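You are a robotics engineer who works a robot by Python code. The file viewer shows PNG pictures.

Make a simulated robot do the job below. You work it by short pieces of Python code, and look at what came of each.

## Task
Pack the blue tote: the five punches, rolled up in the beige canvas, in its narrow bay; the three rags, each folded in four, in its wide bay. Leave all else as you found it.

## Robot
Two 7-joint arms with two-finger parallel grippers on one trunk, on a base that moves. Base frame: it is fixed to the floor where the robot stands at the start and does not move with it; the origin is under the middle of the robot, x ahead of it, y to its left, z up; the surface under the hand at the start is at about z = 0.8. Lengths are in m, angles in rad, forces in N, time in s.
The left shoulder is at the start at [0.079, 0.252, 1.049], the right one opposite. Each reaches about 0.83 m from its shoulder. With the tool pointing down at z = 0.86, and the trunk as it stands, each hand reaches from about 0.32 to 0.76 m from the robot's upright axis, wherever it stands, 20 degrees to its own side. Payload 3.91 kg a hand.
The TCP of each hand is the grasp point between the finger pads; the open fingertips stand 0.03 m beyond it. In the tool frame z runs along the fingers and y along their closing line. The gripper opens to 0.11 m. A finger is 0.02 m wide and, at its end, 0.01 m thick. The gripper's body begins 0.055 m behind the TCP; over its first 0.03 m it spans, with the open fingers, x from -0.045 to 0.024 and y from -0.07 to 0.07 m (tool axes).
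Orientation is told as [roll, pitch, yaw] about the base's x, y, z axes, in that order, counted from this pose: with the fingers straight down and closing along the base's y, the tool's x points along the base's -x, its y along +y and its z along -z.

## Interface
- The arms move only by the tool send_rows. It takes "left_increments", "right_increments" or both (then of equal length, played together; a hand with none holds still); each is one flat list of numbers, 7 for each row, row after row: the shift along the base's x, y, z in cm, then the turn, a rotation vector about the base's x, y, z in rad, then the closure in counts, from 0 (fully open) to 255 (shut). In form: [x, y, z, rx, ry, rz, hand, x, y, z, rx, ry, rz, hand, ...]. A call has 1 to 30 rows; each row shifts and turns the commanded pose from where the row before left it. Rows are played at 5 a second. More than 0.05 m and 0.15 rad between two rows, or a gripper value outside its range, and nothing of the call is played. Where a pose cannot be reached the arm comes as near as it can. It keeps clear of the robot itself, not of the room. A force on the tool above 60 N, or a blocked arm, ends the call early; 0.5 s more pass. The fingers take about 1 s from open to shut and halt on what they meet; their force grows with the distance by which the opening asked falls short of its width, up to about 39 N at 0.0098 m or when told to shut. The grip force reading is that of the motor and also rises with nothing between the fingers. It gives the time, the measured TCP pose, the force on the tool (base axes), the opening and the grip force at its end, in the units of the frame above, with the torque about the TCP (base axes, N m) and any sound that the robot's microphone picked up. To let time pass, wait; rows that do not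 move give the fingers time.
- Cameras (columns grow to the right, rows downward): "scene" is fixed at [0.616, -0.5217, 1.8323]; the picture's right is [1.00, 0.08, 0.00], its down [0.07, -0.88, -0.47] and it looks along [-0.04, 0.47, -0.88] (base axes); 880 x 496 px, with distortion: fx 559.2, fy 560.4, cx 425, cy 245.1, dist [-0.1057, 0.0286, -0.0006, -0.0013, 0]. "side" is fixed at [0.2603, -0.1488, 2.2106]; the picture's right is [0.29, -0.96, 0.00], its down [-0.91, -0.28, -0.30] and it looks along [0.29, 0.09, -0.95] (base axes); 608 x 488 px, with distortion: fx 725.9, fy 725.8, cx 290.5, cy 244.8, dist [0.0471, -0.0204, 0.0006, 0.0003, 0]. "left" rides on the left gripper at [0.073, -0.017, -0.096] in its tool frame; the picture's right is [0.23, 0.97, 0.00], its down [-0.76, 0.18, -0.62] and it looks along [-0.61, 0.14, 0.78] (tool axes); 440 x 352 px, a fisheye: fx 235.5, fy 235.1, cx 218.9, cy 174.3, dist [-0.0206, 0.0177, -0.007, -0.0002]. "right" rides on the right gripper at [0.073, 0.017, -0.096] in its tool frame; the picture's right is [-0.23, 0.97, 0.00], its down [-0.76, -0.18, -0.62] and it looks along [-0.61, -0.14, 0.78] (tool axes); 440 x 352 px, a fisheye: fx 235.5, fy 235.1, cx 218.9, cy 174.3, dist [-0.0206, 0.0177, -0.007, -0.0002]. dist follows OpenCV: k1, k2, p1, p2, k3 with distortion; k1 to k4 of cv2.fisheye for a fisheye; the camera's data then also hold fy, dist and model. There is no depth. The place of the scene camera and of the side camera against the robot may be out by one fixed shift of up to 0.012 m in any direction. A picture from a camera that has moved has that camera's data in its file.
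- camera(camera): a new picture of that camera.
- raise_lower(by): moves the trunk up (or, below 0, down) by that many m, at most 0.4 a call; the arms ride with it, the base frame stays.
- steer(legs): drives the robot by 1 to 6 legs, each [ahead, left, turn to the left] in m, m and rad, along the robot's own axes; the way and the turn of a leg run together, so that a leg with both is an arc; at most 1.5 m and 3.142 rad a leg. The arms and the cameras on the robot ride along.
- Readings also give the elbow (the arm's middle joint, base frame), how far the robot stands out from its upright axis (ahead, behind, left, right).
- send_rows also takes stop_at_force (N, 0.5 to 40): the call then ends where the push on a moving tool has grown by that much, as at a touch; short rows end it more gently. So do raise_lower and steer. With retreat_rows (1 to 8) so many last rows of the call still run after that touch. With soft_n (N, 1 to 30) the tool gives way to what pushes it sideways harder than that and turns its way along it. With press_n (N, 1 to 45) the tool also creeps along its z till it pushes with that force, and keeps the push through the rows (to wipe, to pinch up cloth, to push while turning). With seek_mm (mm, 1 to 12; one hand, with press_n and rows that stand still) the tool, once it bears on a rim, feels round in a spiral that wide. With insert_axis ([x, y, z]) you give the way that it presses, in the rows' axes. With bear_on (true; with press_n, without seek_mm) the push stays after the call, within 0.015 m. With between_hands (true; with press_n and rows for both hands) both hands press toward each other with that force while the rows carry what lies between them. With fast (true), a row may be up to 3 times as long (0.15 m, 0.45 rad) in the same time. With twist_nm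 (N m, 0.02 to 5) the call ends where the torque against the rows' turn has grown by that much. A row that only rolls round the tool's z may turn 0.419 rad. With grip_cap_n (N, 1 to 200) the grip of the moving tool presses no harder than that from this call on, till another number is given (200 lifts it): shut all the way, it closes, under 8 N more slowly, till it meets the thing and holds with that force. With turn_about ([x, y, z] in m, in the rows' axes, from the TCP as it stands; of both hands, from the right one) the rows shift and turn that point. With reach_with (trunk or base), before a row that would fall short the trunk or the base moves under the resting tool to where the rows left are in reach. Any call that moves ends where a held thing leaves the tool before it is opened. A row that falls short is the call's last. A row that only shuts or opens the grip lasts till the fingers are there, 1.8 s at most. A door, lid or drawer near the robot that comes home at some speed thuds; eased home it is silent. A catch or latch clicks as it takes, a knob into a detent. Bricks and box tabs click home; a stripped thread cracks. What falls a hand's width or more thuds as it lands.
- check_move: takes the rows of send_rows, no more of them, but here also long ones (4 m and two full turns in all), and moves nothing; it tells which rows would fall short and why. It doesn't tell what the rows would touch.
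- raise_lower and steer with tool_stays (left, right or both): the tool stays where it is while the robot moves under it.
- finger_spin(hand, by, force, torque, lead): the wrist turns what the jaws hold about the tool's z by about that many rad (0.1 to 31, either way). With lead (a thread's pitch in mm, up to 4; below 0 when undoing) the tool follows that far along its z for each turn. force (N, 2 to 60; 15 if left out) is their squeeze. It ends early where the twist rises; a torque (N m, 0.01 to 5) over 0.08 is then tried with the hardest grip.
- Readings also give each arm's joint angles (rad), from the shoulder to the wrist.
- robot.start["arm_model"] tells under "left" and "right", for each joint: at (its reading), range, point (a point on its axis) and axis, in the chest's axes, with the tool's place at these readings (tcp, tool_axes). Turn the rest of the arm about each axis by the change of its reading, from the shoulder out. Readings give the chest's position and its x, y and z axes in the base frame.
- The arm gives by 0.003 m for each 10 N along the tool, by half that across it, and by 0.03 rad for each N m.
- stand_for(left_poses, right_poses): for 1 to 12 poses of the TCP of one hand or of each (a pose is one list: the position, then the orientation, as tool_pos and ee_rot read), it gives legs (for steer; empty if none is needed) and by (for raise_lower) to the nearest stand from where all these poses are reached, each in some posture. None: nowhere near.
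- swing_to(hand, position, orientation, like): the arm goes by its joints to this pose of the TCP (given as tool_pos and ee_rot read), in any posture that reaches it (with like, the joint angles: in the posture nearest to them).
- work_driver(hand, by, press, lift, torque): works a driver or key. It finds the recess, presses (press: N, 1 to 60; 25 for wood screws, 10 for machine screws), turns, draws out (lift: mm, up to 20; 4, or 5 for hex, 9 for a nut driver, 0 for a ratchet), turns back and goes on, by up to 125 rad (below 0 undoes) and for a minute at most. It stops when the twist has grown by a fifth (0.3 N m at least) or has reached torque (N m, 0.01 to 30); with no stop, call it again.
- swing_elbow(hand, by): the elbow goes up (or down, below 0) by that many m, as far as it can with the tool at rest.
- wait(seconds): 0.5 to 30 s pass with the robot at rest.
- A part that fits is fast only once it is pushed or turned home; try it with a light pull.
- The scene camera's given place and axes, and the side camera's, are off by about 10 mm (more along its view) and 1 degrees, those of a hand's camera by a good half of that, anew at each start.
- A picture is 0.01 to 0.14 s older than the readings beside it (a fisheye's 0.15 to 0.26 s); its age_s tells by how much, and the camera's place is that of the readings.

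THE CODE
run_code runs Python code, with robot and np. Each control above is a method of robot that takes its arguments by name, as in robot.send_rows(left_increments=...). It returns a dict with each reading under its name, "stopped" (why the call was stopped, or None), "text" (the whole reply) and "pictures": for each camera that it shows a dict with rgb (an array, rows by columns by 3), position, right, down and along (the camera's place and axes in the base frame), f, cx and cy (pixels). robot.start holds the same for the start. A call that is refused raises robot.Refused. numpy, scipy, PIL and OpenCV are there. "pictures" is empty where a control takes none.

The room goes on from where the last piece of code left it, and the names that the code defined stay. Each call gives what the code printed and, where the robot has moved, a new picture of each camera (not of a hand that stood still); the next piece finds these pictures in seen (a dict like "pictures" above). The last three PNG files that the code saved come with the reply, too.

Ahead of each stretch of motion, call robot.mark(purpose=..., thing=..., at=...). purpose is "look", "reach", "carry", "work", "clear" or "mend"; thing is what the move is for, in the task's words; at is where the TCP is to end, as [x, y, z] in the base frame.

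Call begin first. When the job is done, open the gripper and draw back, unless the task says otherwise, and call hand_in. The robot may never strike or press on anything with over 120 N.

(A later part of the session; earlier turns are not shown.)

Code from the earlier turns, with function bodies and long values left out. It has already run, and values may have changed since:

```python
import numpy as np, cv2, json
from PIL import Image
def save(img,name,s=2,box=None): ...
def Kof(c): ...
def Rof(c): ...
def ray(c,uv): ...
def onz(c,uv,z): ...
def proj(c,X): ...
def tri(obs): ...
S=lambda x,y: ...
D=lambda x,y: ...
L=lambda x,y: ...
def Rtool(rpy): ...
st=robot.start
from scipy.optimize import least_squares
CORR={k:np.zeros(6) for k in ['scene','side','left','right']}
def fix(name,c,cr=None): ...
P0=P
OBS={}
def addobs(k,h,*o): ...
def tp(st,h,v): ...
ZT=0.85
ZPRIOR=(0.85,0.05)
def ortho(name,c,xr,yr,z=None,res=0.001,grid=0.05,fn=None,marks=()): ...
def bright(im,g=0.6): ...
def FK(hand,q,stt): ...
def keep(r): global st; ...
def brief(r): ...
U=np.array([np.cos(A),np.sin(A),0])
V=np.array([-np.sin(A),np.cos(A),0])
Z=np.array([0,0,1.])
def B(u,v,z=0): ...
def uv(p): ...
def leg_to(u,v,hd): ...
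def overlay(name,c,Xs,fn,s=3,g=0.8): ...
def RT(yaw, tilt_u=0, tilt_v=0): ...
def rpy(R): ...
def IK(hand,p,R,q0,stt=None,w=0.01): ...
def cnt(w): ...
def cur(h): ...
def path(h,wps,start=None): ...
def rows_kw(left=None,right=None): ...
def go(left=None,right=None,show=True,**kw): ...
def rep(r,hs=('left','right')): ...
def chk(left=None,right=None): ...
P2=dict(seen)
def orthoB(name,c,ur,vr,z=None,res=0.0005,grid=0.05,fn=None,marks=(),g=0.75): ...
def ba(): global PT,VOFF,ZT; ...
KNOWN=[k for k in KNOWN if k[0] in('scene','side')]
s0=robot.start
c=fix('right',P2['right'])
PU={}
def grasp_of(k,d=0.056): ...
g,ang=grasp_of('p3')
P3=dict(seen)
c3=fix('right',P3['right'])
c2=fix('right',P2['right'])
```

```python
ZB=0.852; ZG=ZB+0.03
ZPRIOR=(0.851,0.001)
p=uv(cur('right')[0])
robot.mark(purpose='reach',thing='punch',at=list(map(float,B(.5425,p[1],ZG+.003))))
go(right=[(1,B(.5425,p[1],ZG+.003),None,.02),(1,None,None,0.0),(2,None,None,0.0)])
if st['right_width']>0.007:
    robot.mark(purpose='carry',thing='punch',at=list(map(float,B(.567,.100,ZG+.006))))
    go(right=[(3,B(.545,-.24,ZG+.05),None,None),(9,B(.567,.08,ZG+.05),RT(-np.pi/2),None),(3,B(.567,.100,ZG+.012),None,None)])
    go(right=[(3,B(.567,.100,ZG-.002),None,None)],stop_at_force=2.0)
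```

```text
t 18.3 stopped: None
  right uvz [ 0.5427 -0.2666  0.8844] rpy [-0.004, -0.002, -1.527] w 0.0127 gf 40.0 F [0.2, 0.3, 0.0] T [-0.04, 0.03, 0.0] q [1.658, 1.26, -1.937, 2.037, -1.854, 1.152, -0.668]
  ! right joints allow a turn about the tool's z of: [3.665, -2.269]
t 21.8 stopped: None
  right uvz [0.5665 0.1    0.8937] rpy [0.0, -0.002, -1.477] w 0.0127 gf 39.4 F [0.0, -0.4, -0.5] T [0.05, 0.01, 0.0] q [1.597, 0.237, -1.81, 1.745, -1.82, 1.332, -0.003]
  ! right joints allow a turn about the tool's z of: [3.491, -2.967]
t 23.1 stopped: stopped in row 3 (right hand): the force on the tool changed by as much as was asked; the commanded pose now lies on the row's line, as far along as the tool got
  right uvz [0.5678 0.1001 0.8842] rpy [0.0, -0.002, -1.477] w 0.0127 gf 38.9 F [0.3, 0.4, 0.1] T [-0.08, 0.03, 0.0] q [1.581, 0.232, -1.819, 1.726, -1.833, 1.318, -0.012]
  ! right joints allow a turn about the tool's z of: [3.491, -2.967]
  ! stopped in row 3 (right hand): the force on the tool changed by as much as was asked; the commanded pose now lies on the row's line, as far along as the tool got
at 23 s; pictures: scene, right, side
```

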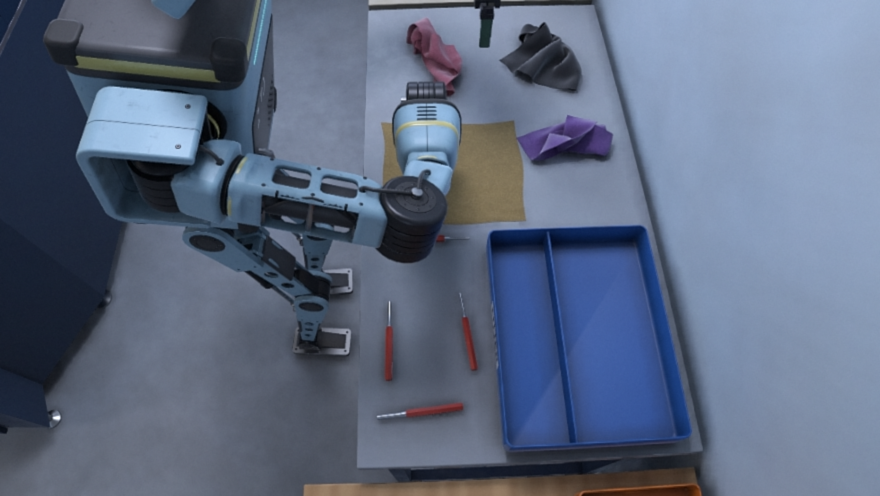

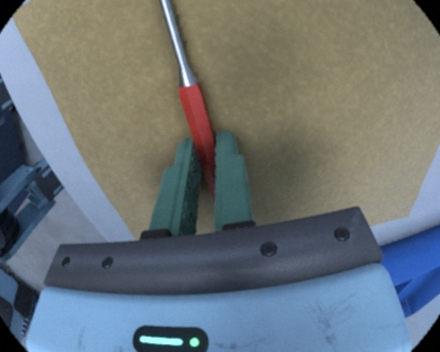

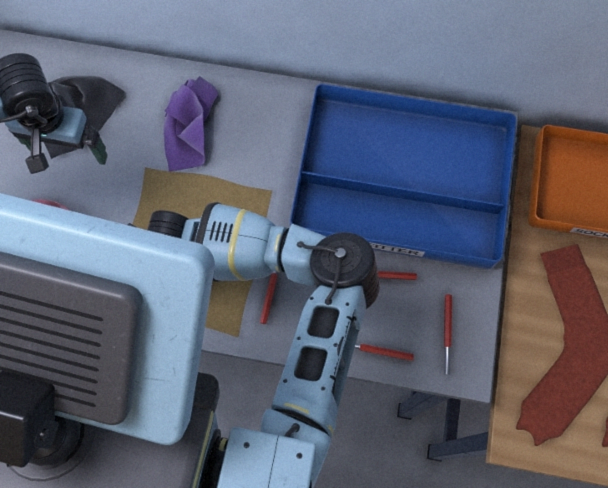

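```python
robot.mark(purpose='clear',thing='punch',at=list(map(float,B(.567,.09,ZG+.04))))
go(right=[(2,None,None,.028)],show=False)
g=np.array([.4855,-.295])
robot.mark(purpose='reach',thing='punch',at=list(map(float,B(g[0],g[1],ZG+.003))))
go(right=[(2,B(.565,.09,ZG+.035),None,.034),(9,B(g[0]+.003,g[1]+.02,ZG+.04),RT(-np.pi/2-.005),None),(3,B(g[0],g[1],ZG+.0035),None,None)])
save(bright(seen['scene']['rgb'],.8),'a.png',5,(360,100,560,260))
```

```text
Traceback (most recent call last):
  File "code15", line 6, in <module>
    go(right=[(2,B(.565,.09,ZG+.035),None,.034),(9,B(g[0]+.003,g[1]+.02,ZG+.04),RT(-np.pi/2-.005),None),(3,B(g[0],g[1],ZG+.0035),None,None)])
    ~~^^^^^^^^^^^^^^^^^^^^^^^^^^^^^^^^^^^^^^^^^^^^^^^^^^^^^^^^^^^^^^^^^^^^^^^^^^^^^^^^^^^^^^^^^^^^^^^^^^^^^^^^^^^^^^^^^^^^^^^^^^^^^^^^^^^^^^^
  File "code9", line 41, in go
    assert a<=5*k and b<=.15*k,(h,a,b,np.linalg.norm(x[:,:3],axis=1),np.linalg.norm(x[:,3:6],axis=1))
           ^^^^^^^^^^^^^^^^^^^
AssertionError: ('right', np.float64(5.742921421830427), np.float64(0.0002593636253315763), array([2.0929, 1.3747, 1.7957, 3.5004, 4.7273, 5.4749, 5.7429, 5.5313, 4.8401, 3.6693, 2.0191, 1.1555, 1.5998, 1.6548]), array([0.    , 0.    , 0.0003, 0.0003, 0.0003, 0.0003, 0.0003, 0.0003, 0.0003, 0.0003, 0.0003, 0.    , 0.    , 0.    ]))
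at 24 s; pictures: scene, right, side
```

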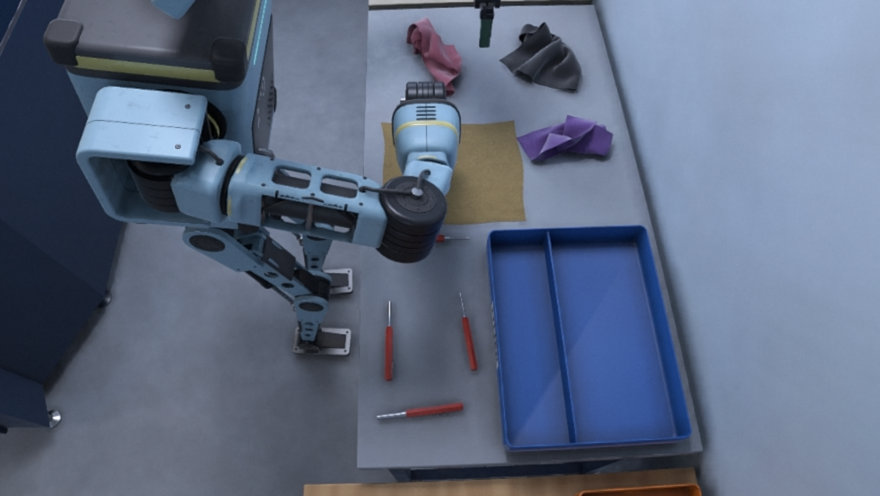

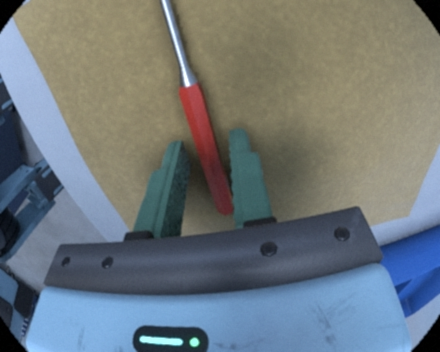

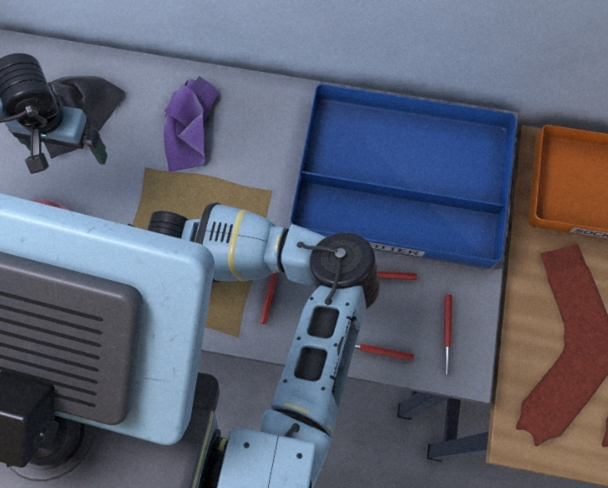

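```python
def rows_kw(left=None,right=None,lim=(4.8,.145)):
    W={h:[list(x) for x in w] for h,w in(('left',left),('right',right)) if w is not None}
    same=len(W)==2 and [x[0] for x in W['left']]==[x[0] for x in W['right']]
    for it in range(200):
        rs={h:path(h,w) for h,w in W.items()}; bad=False
        for h,x in rs.items():
            b=np.where((np.linalg.norm(x[:,:3],axis=1)>lim[0])|(np.linalg.norm(x[:,3:6],axis=1)>lim[1]))[0]
            if len(b):
                k=int(np.searchsorted(np.cumsum([w[0] for w in W[h]]),b[0],side='right'))
                for hh in (W if same else [h]): W[hh][k][0]+=1
                bad=True;break
        if not bad: break
    n=max(len(x) for x in rs.values())
    for h in rs:
        while len(rs[h])<n: rs[h]=np.vstack([rs[h],np.r_[np.zeros(6),rs[h][-1,6]]])
    return rs,n
def rep(r,hs=('left','right')):
    print('t',r['time'],'stopped:',r['stopped'])
    for h in hs: print(' ',h,'uvz',uv(np.array(r[h+'_tool_pos'])),'rpy',r[h+'_ee_rot'],'w',r[h+'_width'],'gf',r[h+'_grasp_force'],'F',r[h+'_wrist_force'],'T',r[h+'_ft_torque'],'q',r[h+'_joint angles'])
    known=('time','left_','right_','trunk travel','robot x','stands out','chest','right joints allow','left joints allow','stopped')
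    for l in r['text'].split('\n'):
        if l.strip() and not l.startswith(known): print('  !',l)
def mk(purpose,thing,p): robot.mark(purpose=purpose,thing=thing,at=[float(x) for x in p])
P4=dict(seen)
mk('reach','punch',B(g[0],g[1],ZG+.003))
go(right=[(2,B(.565,.09,ZG+.035),None,.034),(9,B(g[0]+.003,g[1]+.02,ZG+.04),RT(-np.pi/2-.005),None),(3,B(g[0],g[1],ZG+.0035),None,None)])
save(bright(robot.camera(camera='scene')['pictures']['scene']['rgb'],.8),'a.png',5,(360,100,560,260))
```

```text
t 27.3 stopped: None
  right uvz [ 0.4857 -0.2957  0.8847] rpy [0.0, 0.002, -1.47] w 0.0346 gf 0.0 F [-0.2, -0.4, 0.5] T [0.05, -0.02, 0.0] q [1.621, 1.452, -1.958, 2.171, -1.929, 1.127, -0.77]
at 27 s; pictures: scene, right, side, a.png
```

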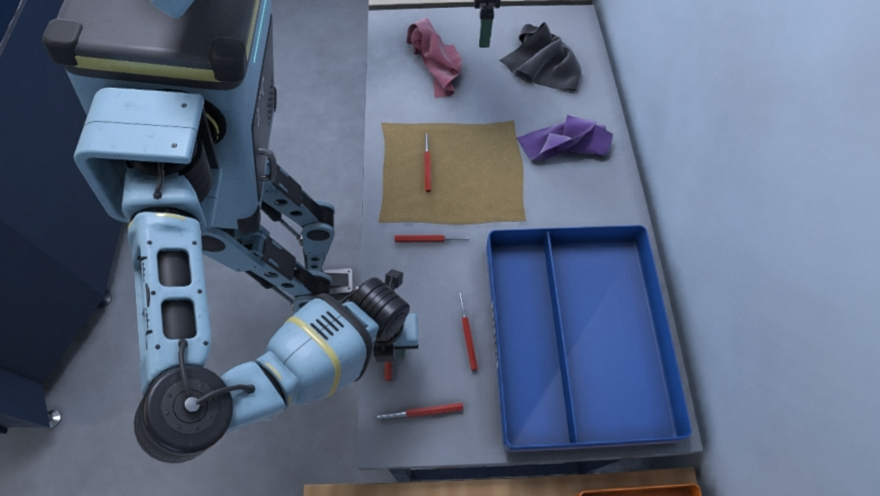

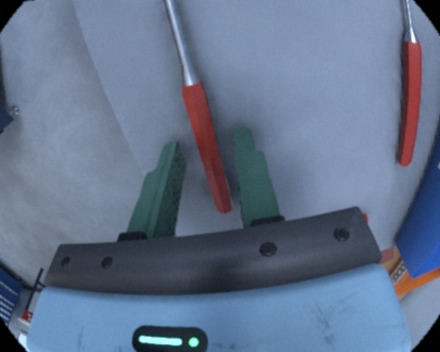

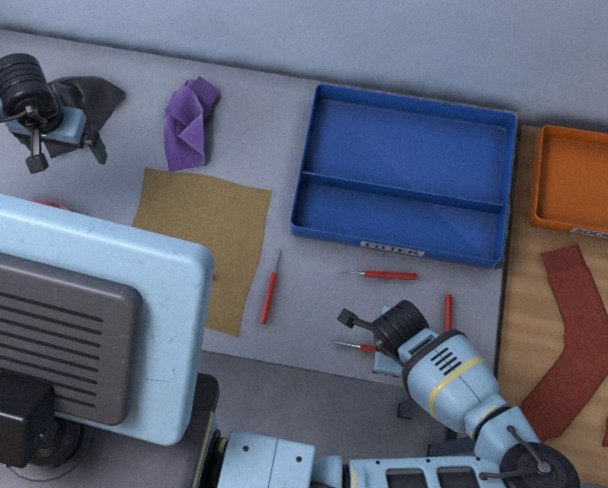

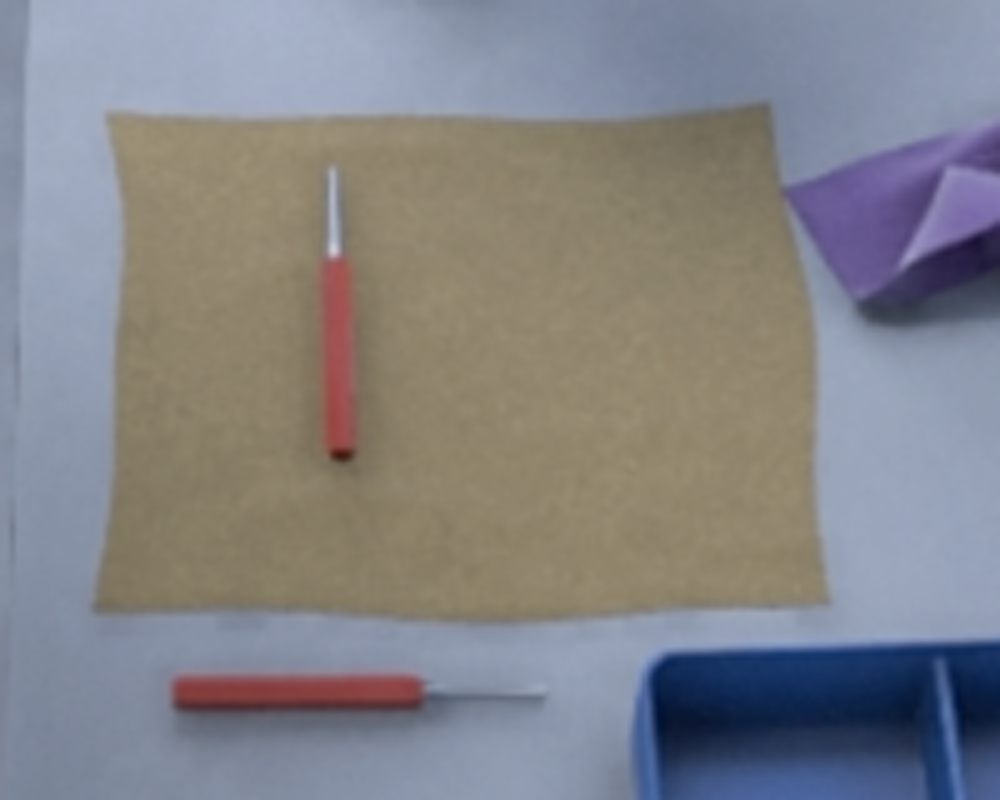

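```python
go(right=[(1,None,None,0.0),(2,None,None,0.0)])
if st['right_width']>0.007:
    mk('carry','punch',B(.5535,.099,.896))
    go(right=[(3,B(.49,-.27,ZG+.05),None,None),(9,B(.552,.08,ZG+.05),RT(-np.pi/2-.006),None),(4,B(.5535,.099,.8965),None,None),(1,None,None,None)])
orthoB('right',robot.camera(camera='right')['pictures']['right'],(.5,.64),(.02,.22),z=.859,res=.0002,fn='b.png',grid=.02);
```

```text
t 28.4 stopped: None
  right uvz [ 0.4856 -0.2957  0.8847] rpy [0.0, 0.002, -1.47] w 0.0127 gf 39.4 F [0.0, -0.4, 0.4] T [0.1, 0.03, 0.01] q [1.621, 1.452, -1.958, 2.171, -1.929, 1.127, -0.77]
t 32.5 stopped: None
  right uvz [0.554  0.0997 0.8964] rpy [0.0, 0.005, -1.477] w 0.0127 gf 39.3 F [-0.2, 0.0, -0.9] T [0.0, -0.02, 0.01] q [1.602, 0.246, -1.815, 1.796, -1.827, 1.33, 0.038]
at 33 s; pictures: scene, right, side, b.png
```

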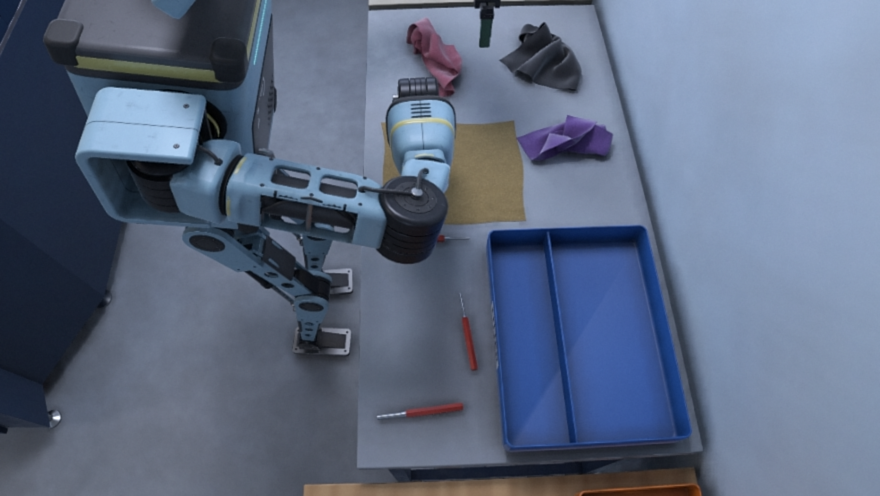

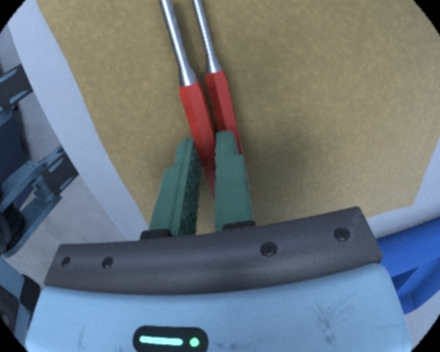

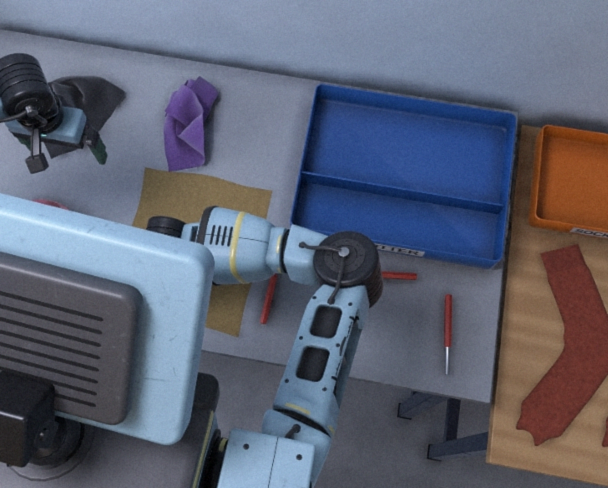

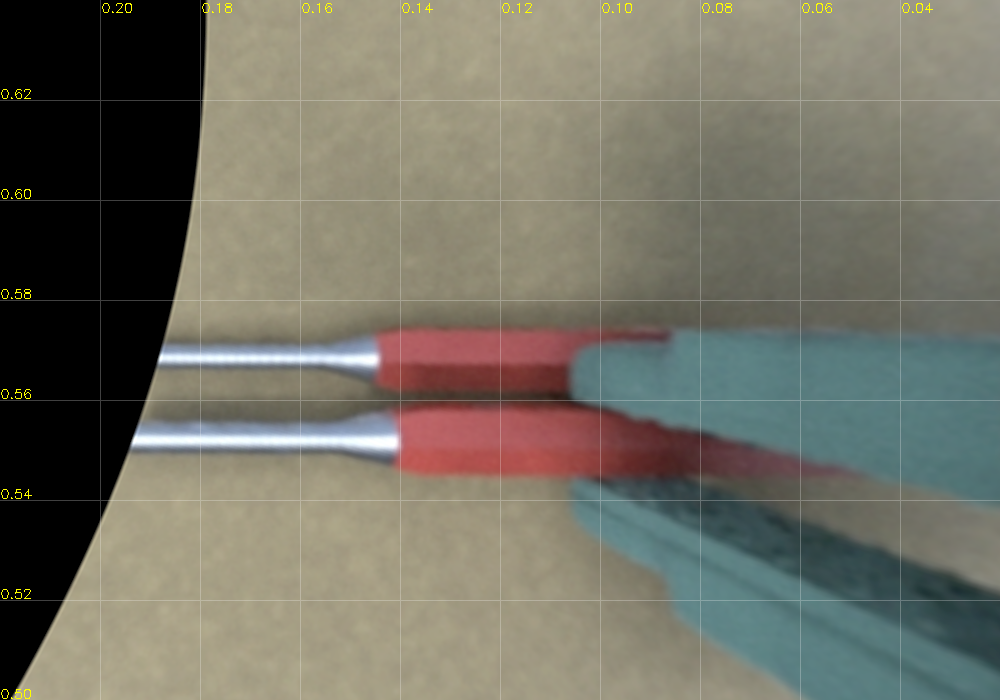

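```python
mk('clear','punch',B(.556,.09,ZG+.04))
go(right=[(2,None,None,.024)],show=False)
P5=robot.camera(camera='right')['pictures']['right']
a,b=np.array([.6398,-.3375]),np.array([.6278,-.2385]);e=(b-a)/np.linalg.norm(b-a);g=b-.044*e;ang=np.arctan2(e[1],e[0])
mk('reach','punch',B(g[0],g[1],ZG+.003))
go(right=[(2,B(.555,.09,ZG+.045),None,.028),(9,B(g[0]-.005,g[1]+.02,ZG+.045),RT(ang-np.pi),None),(3,B(g[0],g[1],ZG+.0035),None,None)])
orthoB('right',P5,(.5,.64),(.02,.22),z=.859,res=.0002,fn='b.png',grid=.02);
```

```text
t 37.0 stopped: None
  right uvz [ 0.6333 -0.282   0.8859] rpy [0.004, 0.002, -1.354] w 0.0278 gf 0.0 F [-0.3, 0.3, 0.2] T [-0.05, -0.04, 0.0] q [1.644, 1.084, -1.855, 1.688, -1.702, 1.159, -1.045]
at 37 s; pictures: scene, right, side, b.png
```

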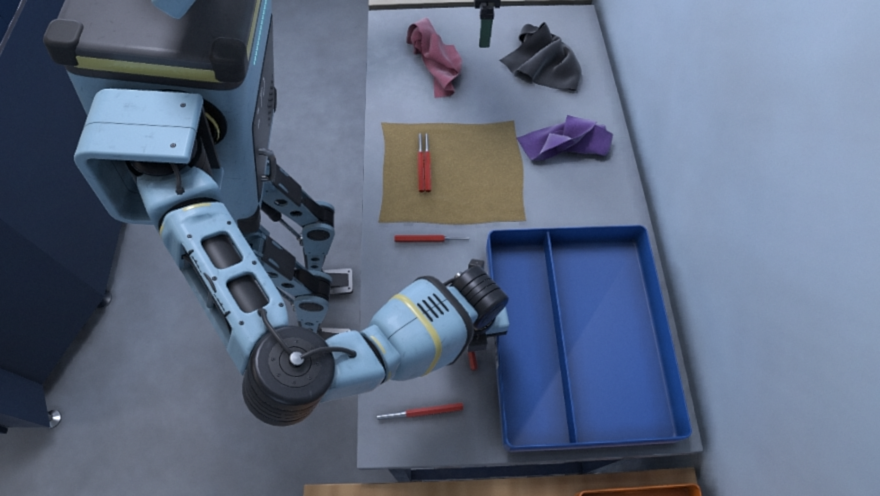

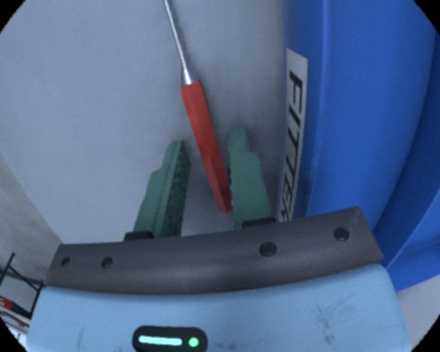

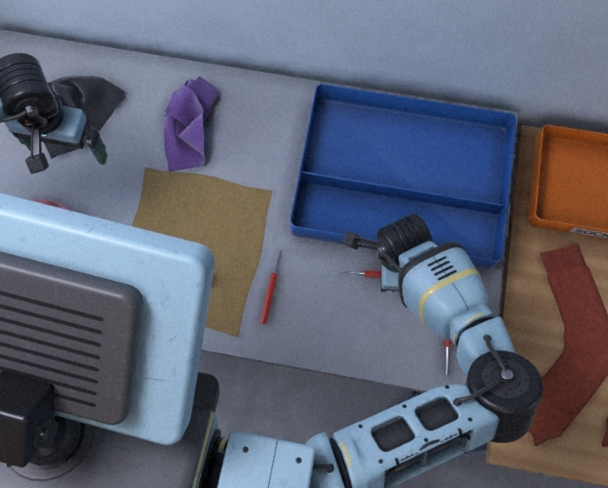

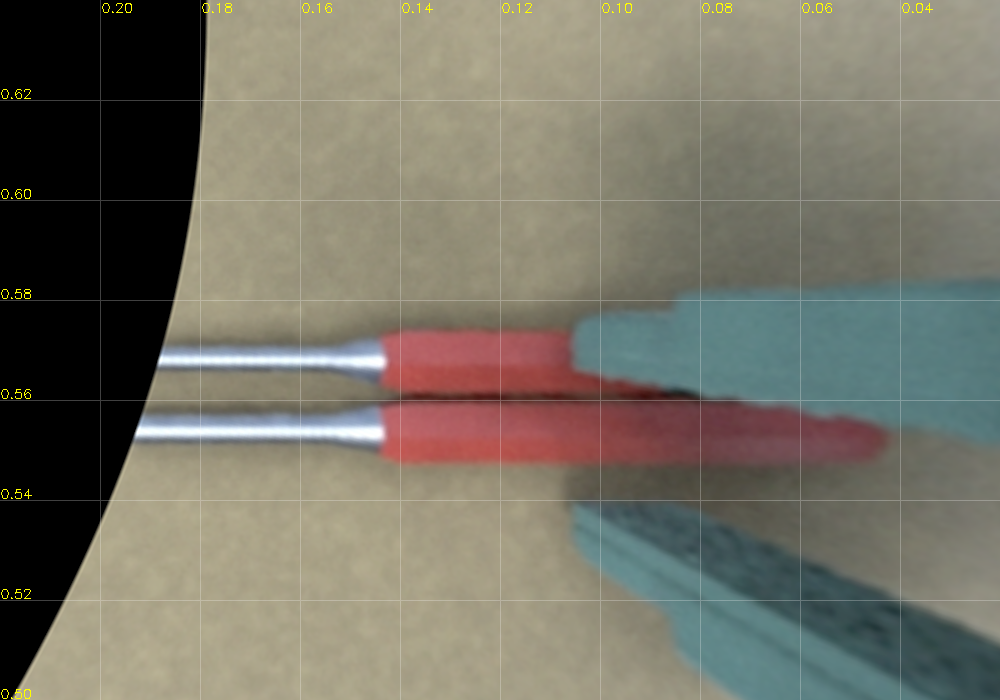

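```python
go(right=[(1,B(.6335,-.282,ZG+.003),None,0.0),(2,None,None,0.0)])
assert st['right_width']>0.007
mk('carry','punch',B(.581,.099,.896))
go(right=[(3,B(.625,-.26,ZG+.055),None,None),(9,B(.582,.08,ZG+.05),RT(-np.pi/2-.006),None),(4,B(.5812,.099,.8965),None,None),(1,None,None,None)])
mk('clear','punch',B(.58,.09,ZG+.04))
go(right=[(2,None,None,.024)],show=False)
P5=robot.camera(camera='right')['pictures']['right']
orthoB('right',P5,(.5,.64),(.02,.22),z=.859,res=.0002,fn='b.png',grid=.02);
a,b=np.array([.616,-.399]),np.array([.517,-.4097]);e=(b-a)/np.linalg.norm(b-a);g5=a+.06*e;ang5=np.arctan2(e[1],e[0]);print(g5,ang5)
chk(right=[(2,B(.58,.09,ZG+.045),None,.03),(12,B(g5[0],g5[1]+.02,ZG+.045),RT(ang5+np.pi),None),(3,B(g5[0],g5[1],ZG+.0035),None,None)])
```

```text
t 37.9 stopped: None
  right uvz [ 0.6329 -0.2823  0.8857] rpy [0.004, 0.002, -1.354] w 0.0127 gf 38.8 F [-0.9, -1.3, 2.7] T [0.15, -0.01, 0.03] q [1.642, 1.084, -1.855, 1.688, -1.702, 1.159, -1.045]
t 41.6 stopped: None
  right uvz [0.5816 0.0992 0.896 ] rpy [-0.002, 0.0, -1.476] w 0.0127 gf 38.8 F [-0.2, -0.1, -0.4] T [0.03, -0.02, -0.01] q [1.604, 0.234, -1.805, 1.695, -1.794, 1.323, -0.054]
[ 0.5563 -0.4054] -3.033929767483611
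every row is in reach
at 43 s; pictures: scene, right, side, b.png
```

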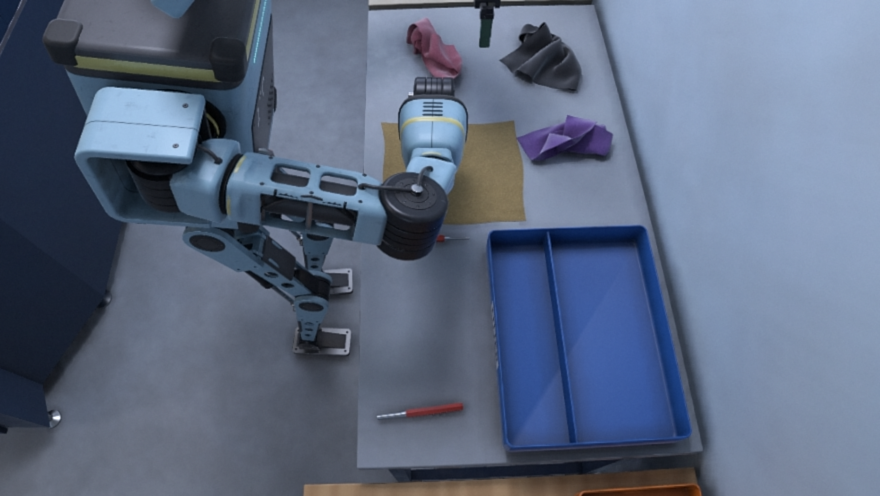

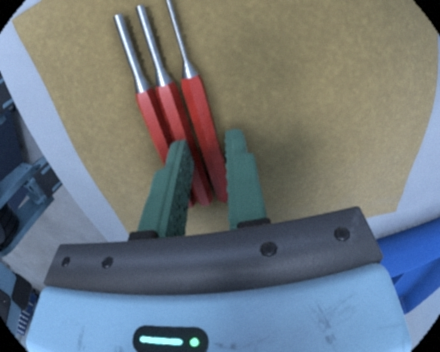

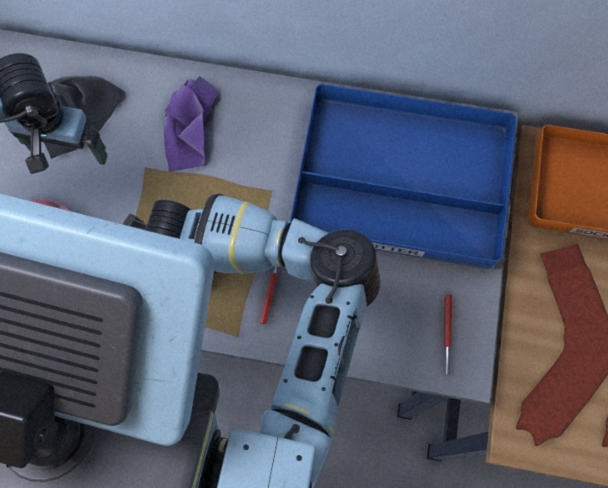

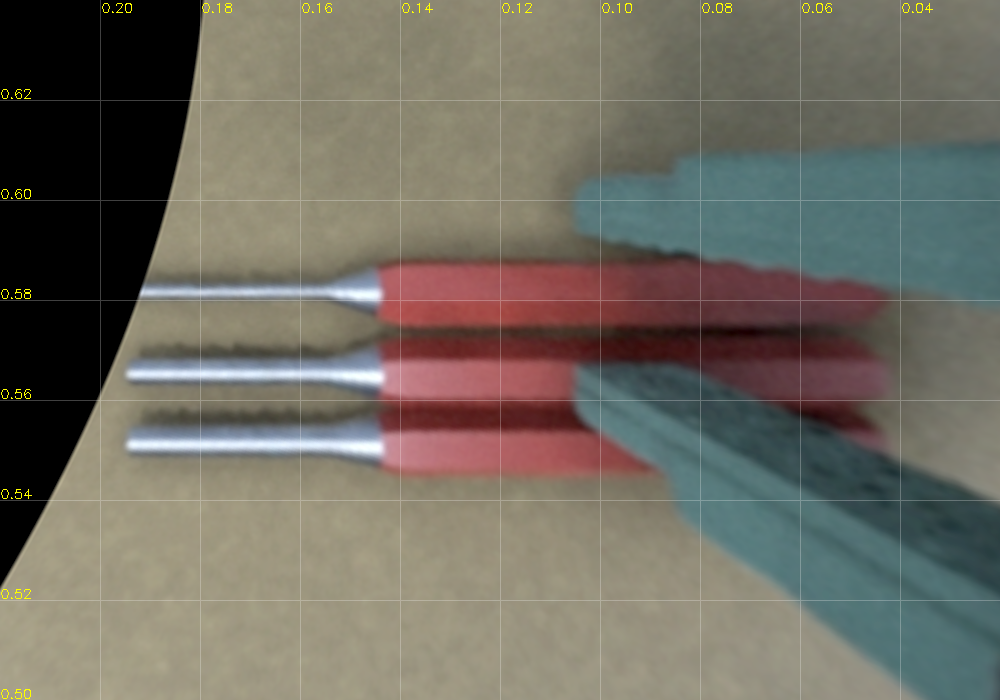

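```python
g5=a+.057*e
mk('reach','punch',B(g5[0],g5[1],ZG+.003))
go(right=[(2,B(.58,.09,ZG+.045),RT(-np.pi/2+.02),.034),(12,B(g5[0],g5[1]+.012,ZG+.04),RT(ang5+np.pi),None),(3,B(g5[0],g5[1],ZG+.0035),None,None)])
```

```text
t 46.9 stopped: None
  right uvz [ 0.5587 -0.406   0.8851] rpy [0.0, -0.001, 0.209] w 0.0338 gf 0.1 F [-0.5, -0.1, 0.2] T [0.01, -0.06, 0.01] q [1.726, 1.403, -1.993, 1.724, -1.665, 1.087, -2.904]
at 47 s; pictures: scene, right, side
```

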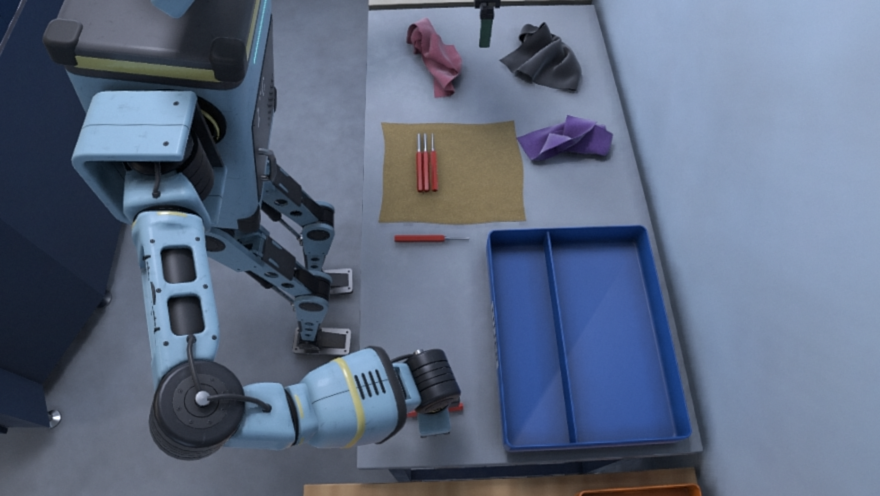

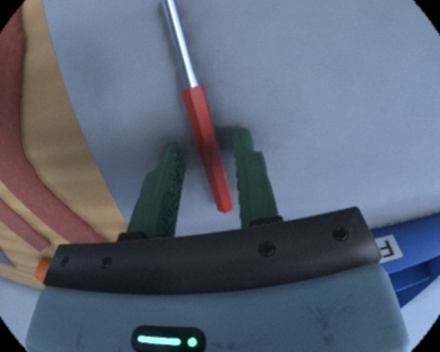

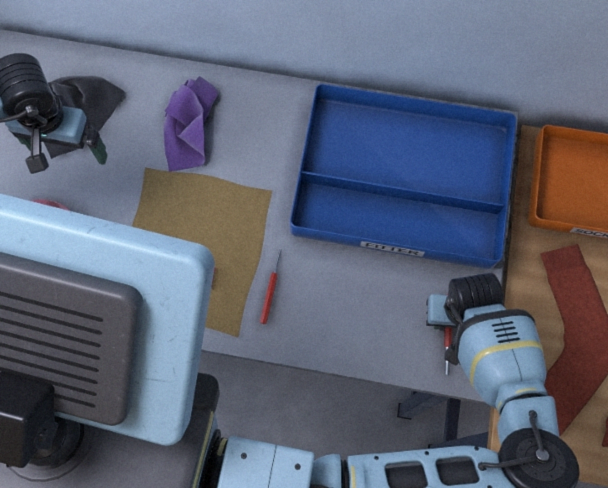

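```python
go(right=[(1,None,None,0.0),(2,None,None,0.0)])
assert st['right_width']>0.007
mk('carry','punch',B(.5595,.100,.898))
go(right=[(3,B(.558,-.385,ZG+.05),RT(0.0),None),(12,B(.5595,.085,ZG+.055),RT(-np.pi/2-.006),None),(3,B(.5595,.100,.904),None,None)],show=False)
go(right=[(2,B(.5595,.100,.895),None,None)],stop_at_force=1.5)
mk('clear','punch',B(.56,.09,ZG+.05))
go(right=[(2,None,None,.026)],show=False)
P5=robot.camera(camera='right')['pictures']['right']
save(bright(P5['rgb'],.8),'b.png',4,(100,0,330,260))
print(uv(PT['p1_butt']),uv(PT['p1_sh']))
```

```text
t 48.1 stopped: None
  right uvz [ 0.5586 -0.406   0.8852] rpy [-0.002, -0.003, 0.209] w 0.0127 gf 38.6 F [-0.1, -0.4, 0.4] T [0.0, -0.03, 0.01] q [1.726, 1.403, -1.993, 1.724, -1.667, 1.087, -2.904]
t 53.6 stopped: stopped in row 2 (right hand): the force on the tool changed by as much as was asked; the commanded pose now lies on the row's line, as far along as the tool got
  right uvz [0.5603 0.1001 0.8983] rpy [0.002, 0.0, -1.473] w 0.0127 gf 39.2 F [-0.3, -0.3, 0.5] T [0.02, 0.0, 0.01] q [1.618, 0.237, -1.824, 1.773, -1.81, 1.321, 0.019]
[ 0.495  -0.0619  0.8539] [ 0.5948 -0.0635  0.8543]
at 54 s; pictures: scene, right, side, b.png
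```

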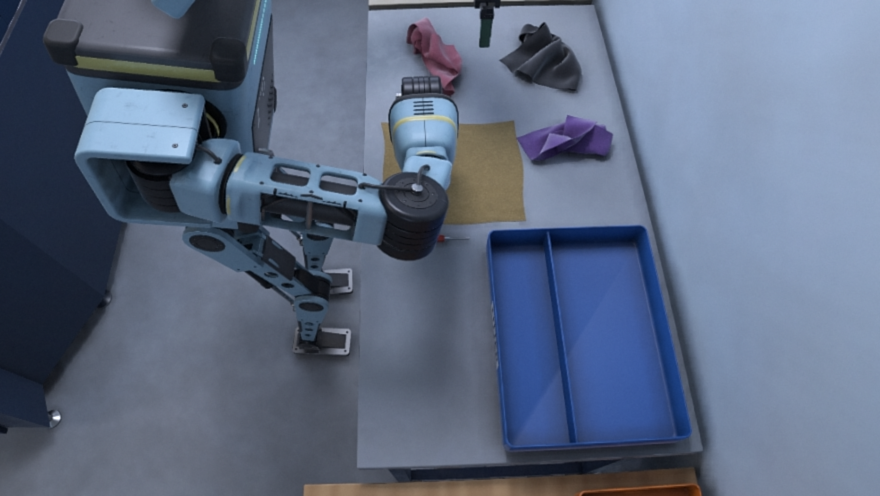

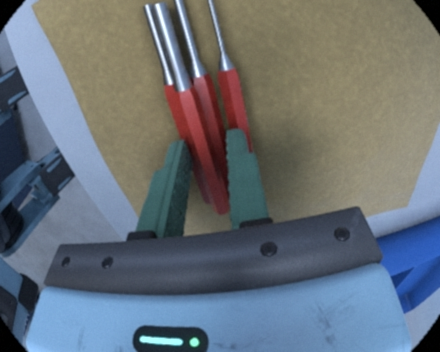

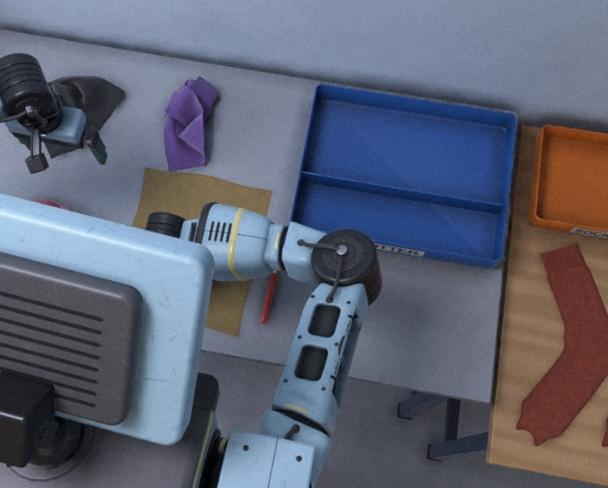

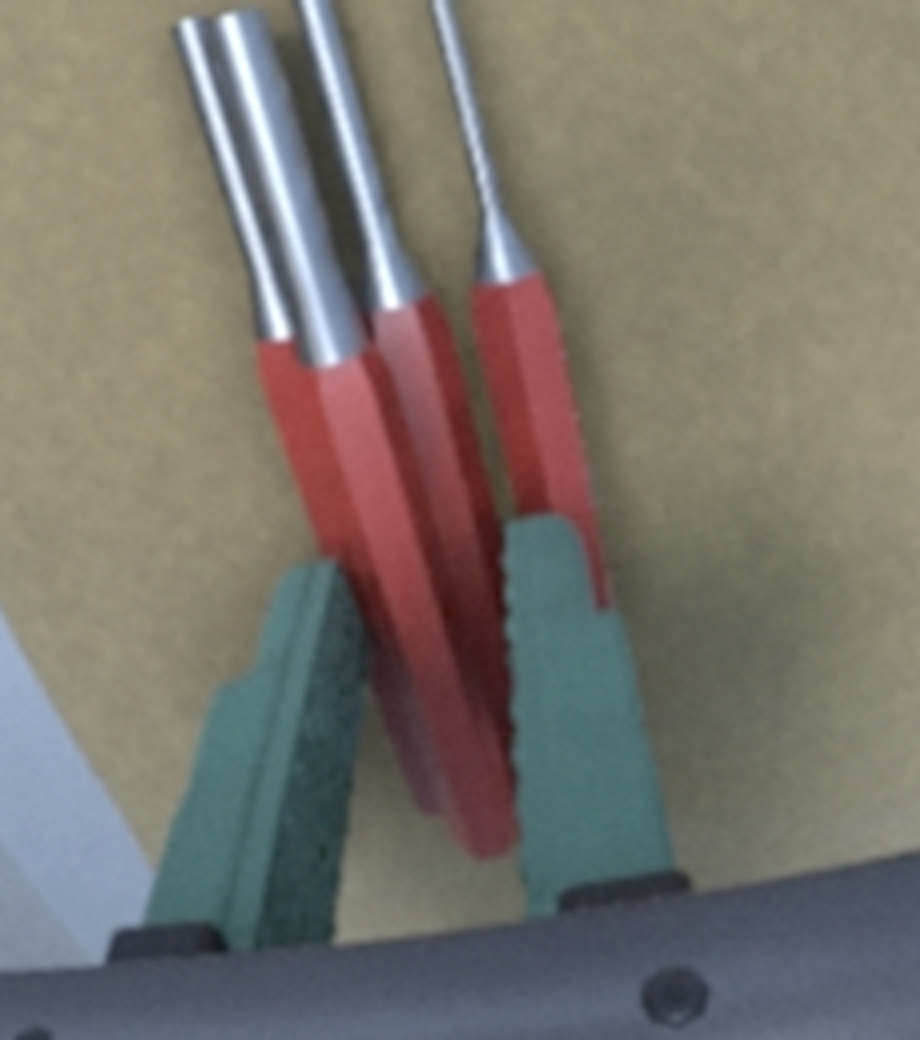

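```python
g1=np.array([.5515,-.0628])
mk('reach','punch',B(g1[0],g1[1],ZG+.003))
go(right=[(2,B(.56,.095,ZG+.05),RT(-np.pi/2-.02),.034),(11,B(g1[0],g1[1]+.003,ZG+.04),RT(-np.pi-.016),None),(3,B(g1[0],g1[1],ZG+.004),None,None)])
save(bright(robot.camera(camera='scene')['pictures']['scene']['rgb'],.8),'a.png',5,(360,100,560,260))
```

```text
t 58.0 stopped: None
  right uvz [ 0.551  -0.0624  0.8859] rpy [0.006, 0.005, -3.063] w 0.0346 gf 0.1 F [0.0, -0.4, -0.1] T [0.06, 0.0, 0.0] q [1.511, 0.735, -1.765, 2.049, -1.95, 1.34, 1.401]
at 58 s; pictures: scene, right, side, a.png
```

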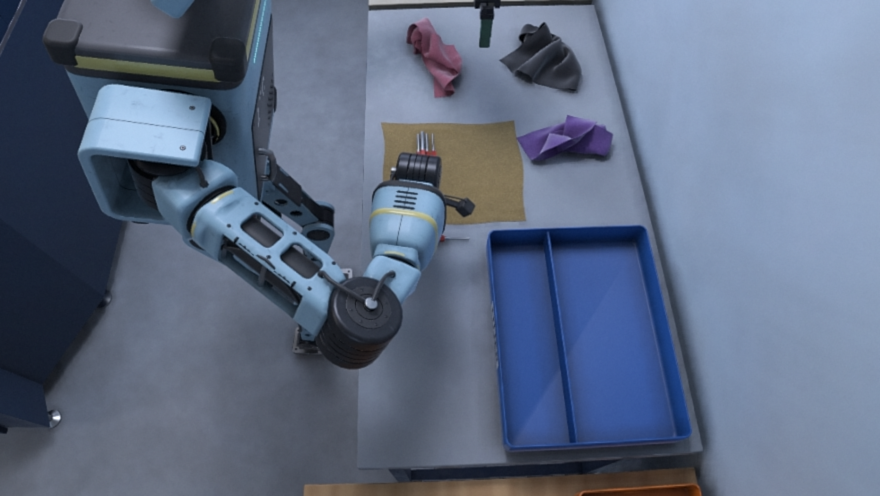

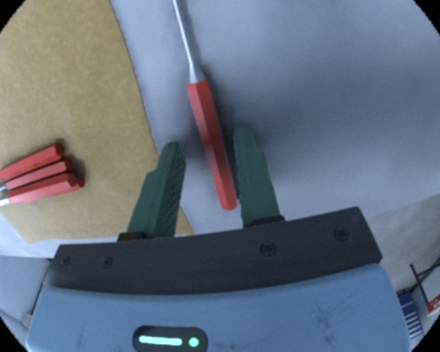

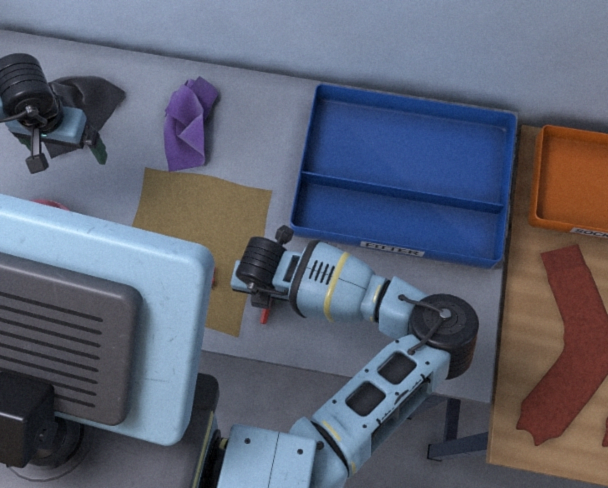

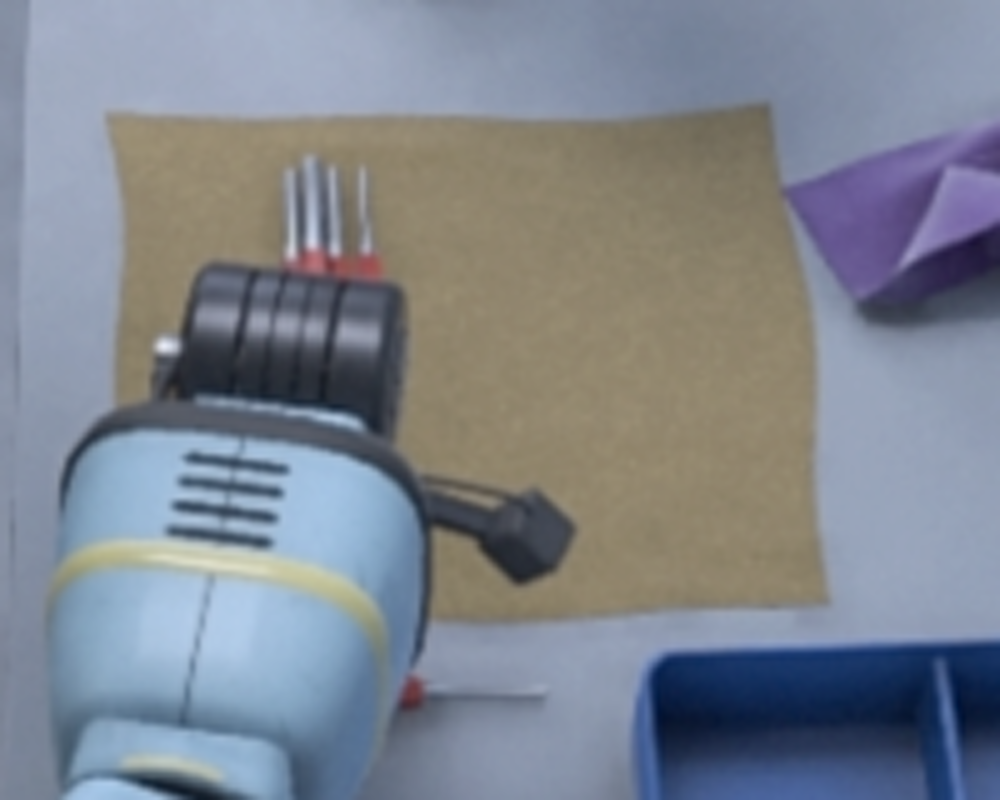

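```python
go(right=[(1,B(.552,-.0655,ZG+.0035),None,0.0),(2,None,None,0.0)])
assert st['right_width']>0.007
mk('carry','punch',B(.5745,.100,.908))
go(right=[(3,B(.555,-.055,ZG+.05),RT(-np.pi+.15),None),(10,B(.5745,.096,ZG+.06),RT(-np.pi/2-.006),None),(3,B(.5745,.100,.911),None,None)],show=False)
go(right=[(1,B(.5745,.100,.906),None,None)],stop_at_force=1.5)
mk('clear','punch',B(.5745,.09,ZG+.05))
go(right=[(2,None,None,.024)],show=False)
P5=robot.camera(camera='right')['pictures']['right']
save(bright(P5['rgb'],.8),'b.png',4,(100,0,330,260))
```

```text
t 58.7 stopped: None
  right uvz [ 0.5516 -0.0661  0.8859] rpy [-0.004, 0.005, -3.063] w 0.0127 gf 39.6 F [0.5, 0.0, 0.0] T [-0.04, 0.08, 0.01] q [1.51, 0.749, -1.763, 2.053, -1.948, 1.33, 1.389]
t 63.0 stopped: None
  right uvz [0.5743 0.0996 0.9066] rpy [0.007, 0.0, -1.475] w 0.0127 gf 38.7 F [0.1, 0.5, -0.7] T [-0.06, 0.02, 0.01] q [1.625, 0.241, -1.801, 1.742, -1.794, 1.337, -0.019]
at 64 s; pictures: scene, right, side, b.png
```

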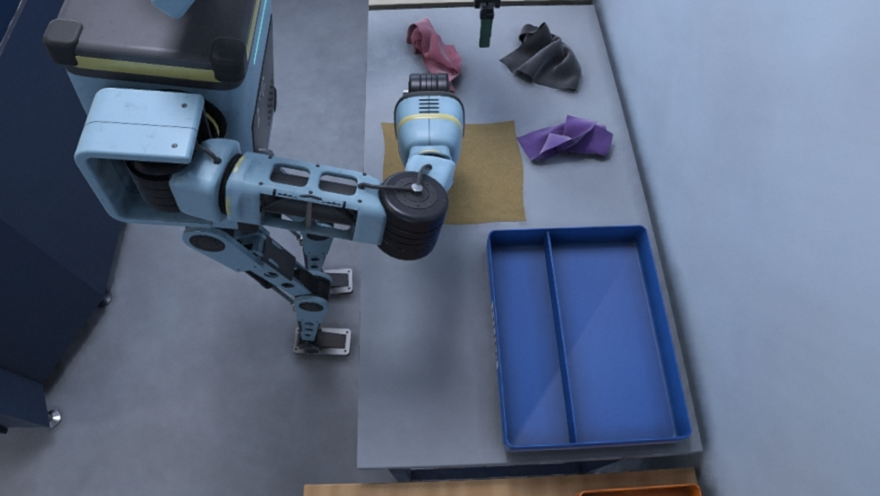

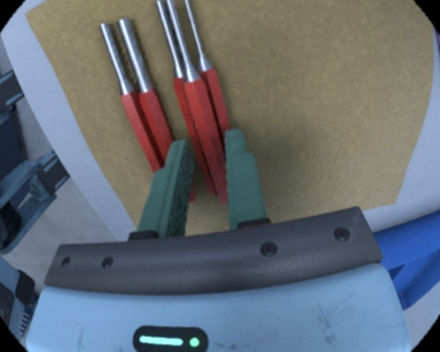

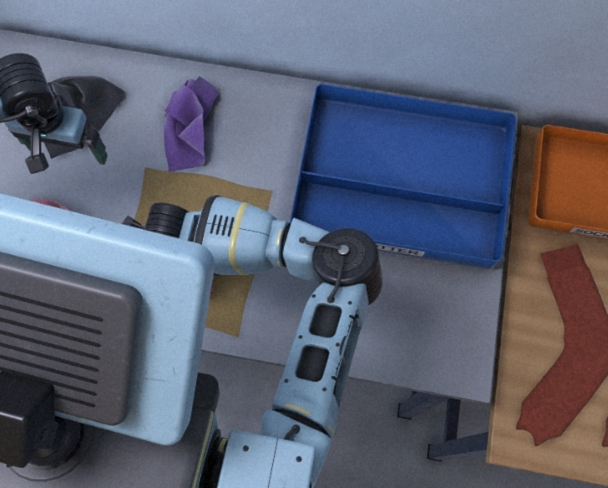

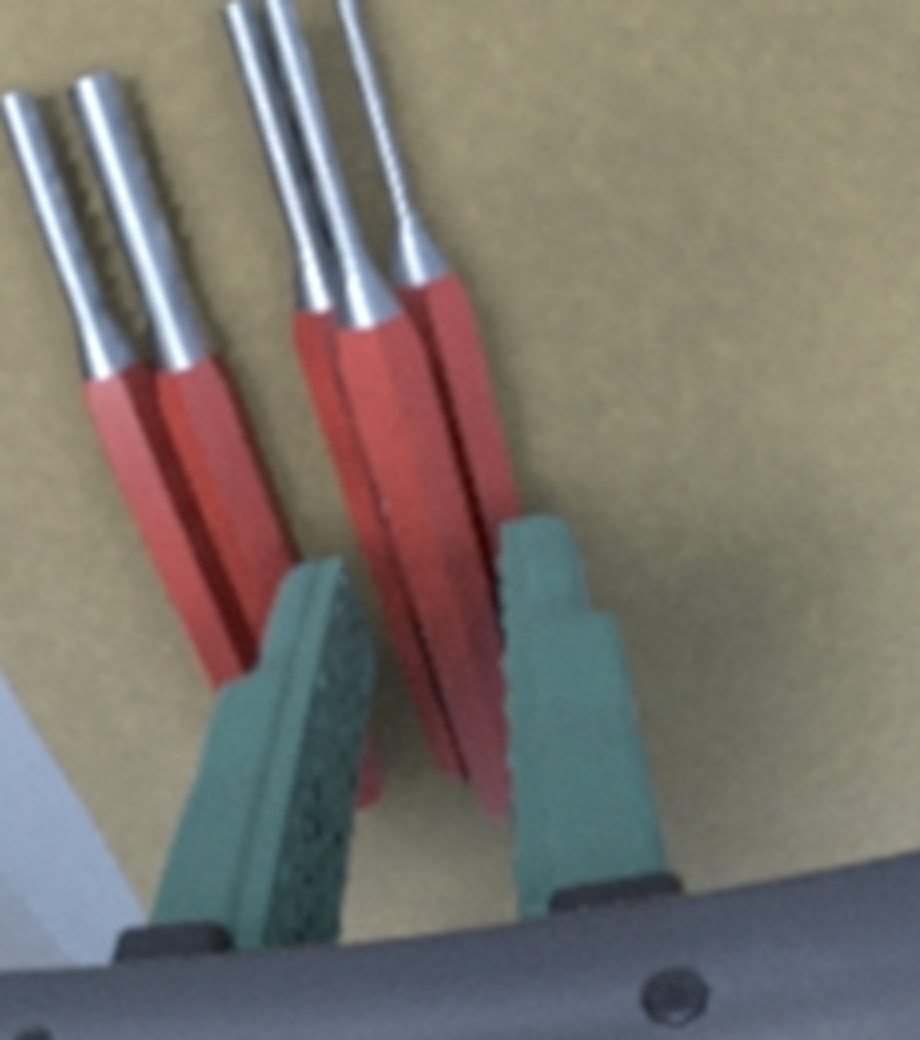

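```python
RL=RT(np.pi/2);RR=RT(-np.pi/2)
wl=[(3,B(.66,.305,1.085),RT(.25),.1),(7,B(.53,.26,.97),RT(1.2),.05),(4,B(.485,.222,ZG+.018),RL,.03)]
wr=[(3,B(.572,.09,ZG+.06),RR,.03),(7,B(.495,.005,ZG+.05),None,None),(4,B(.485,.002,ZG+.018),None,None)]
chk(wl,wr)
```

```text
every row is in reach
at 64 s; pictures: scene, side
```

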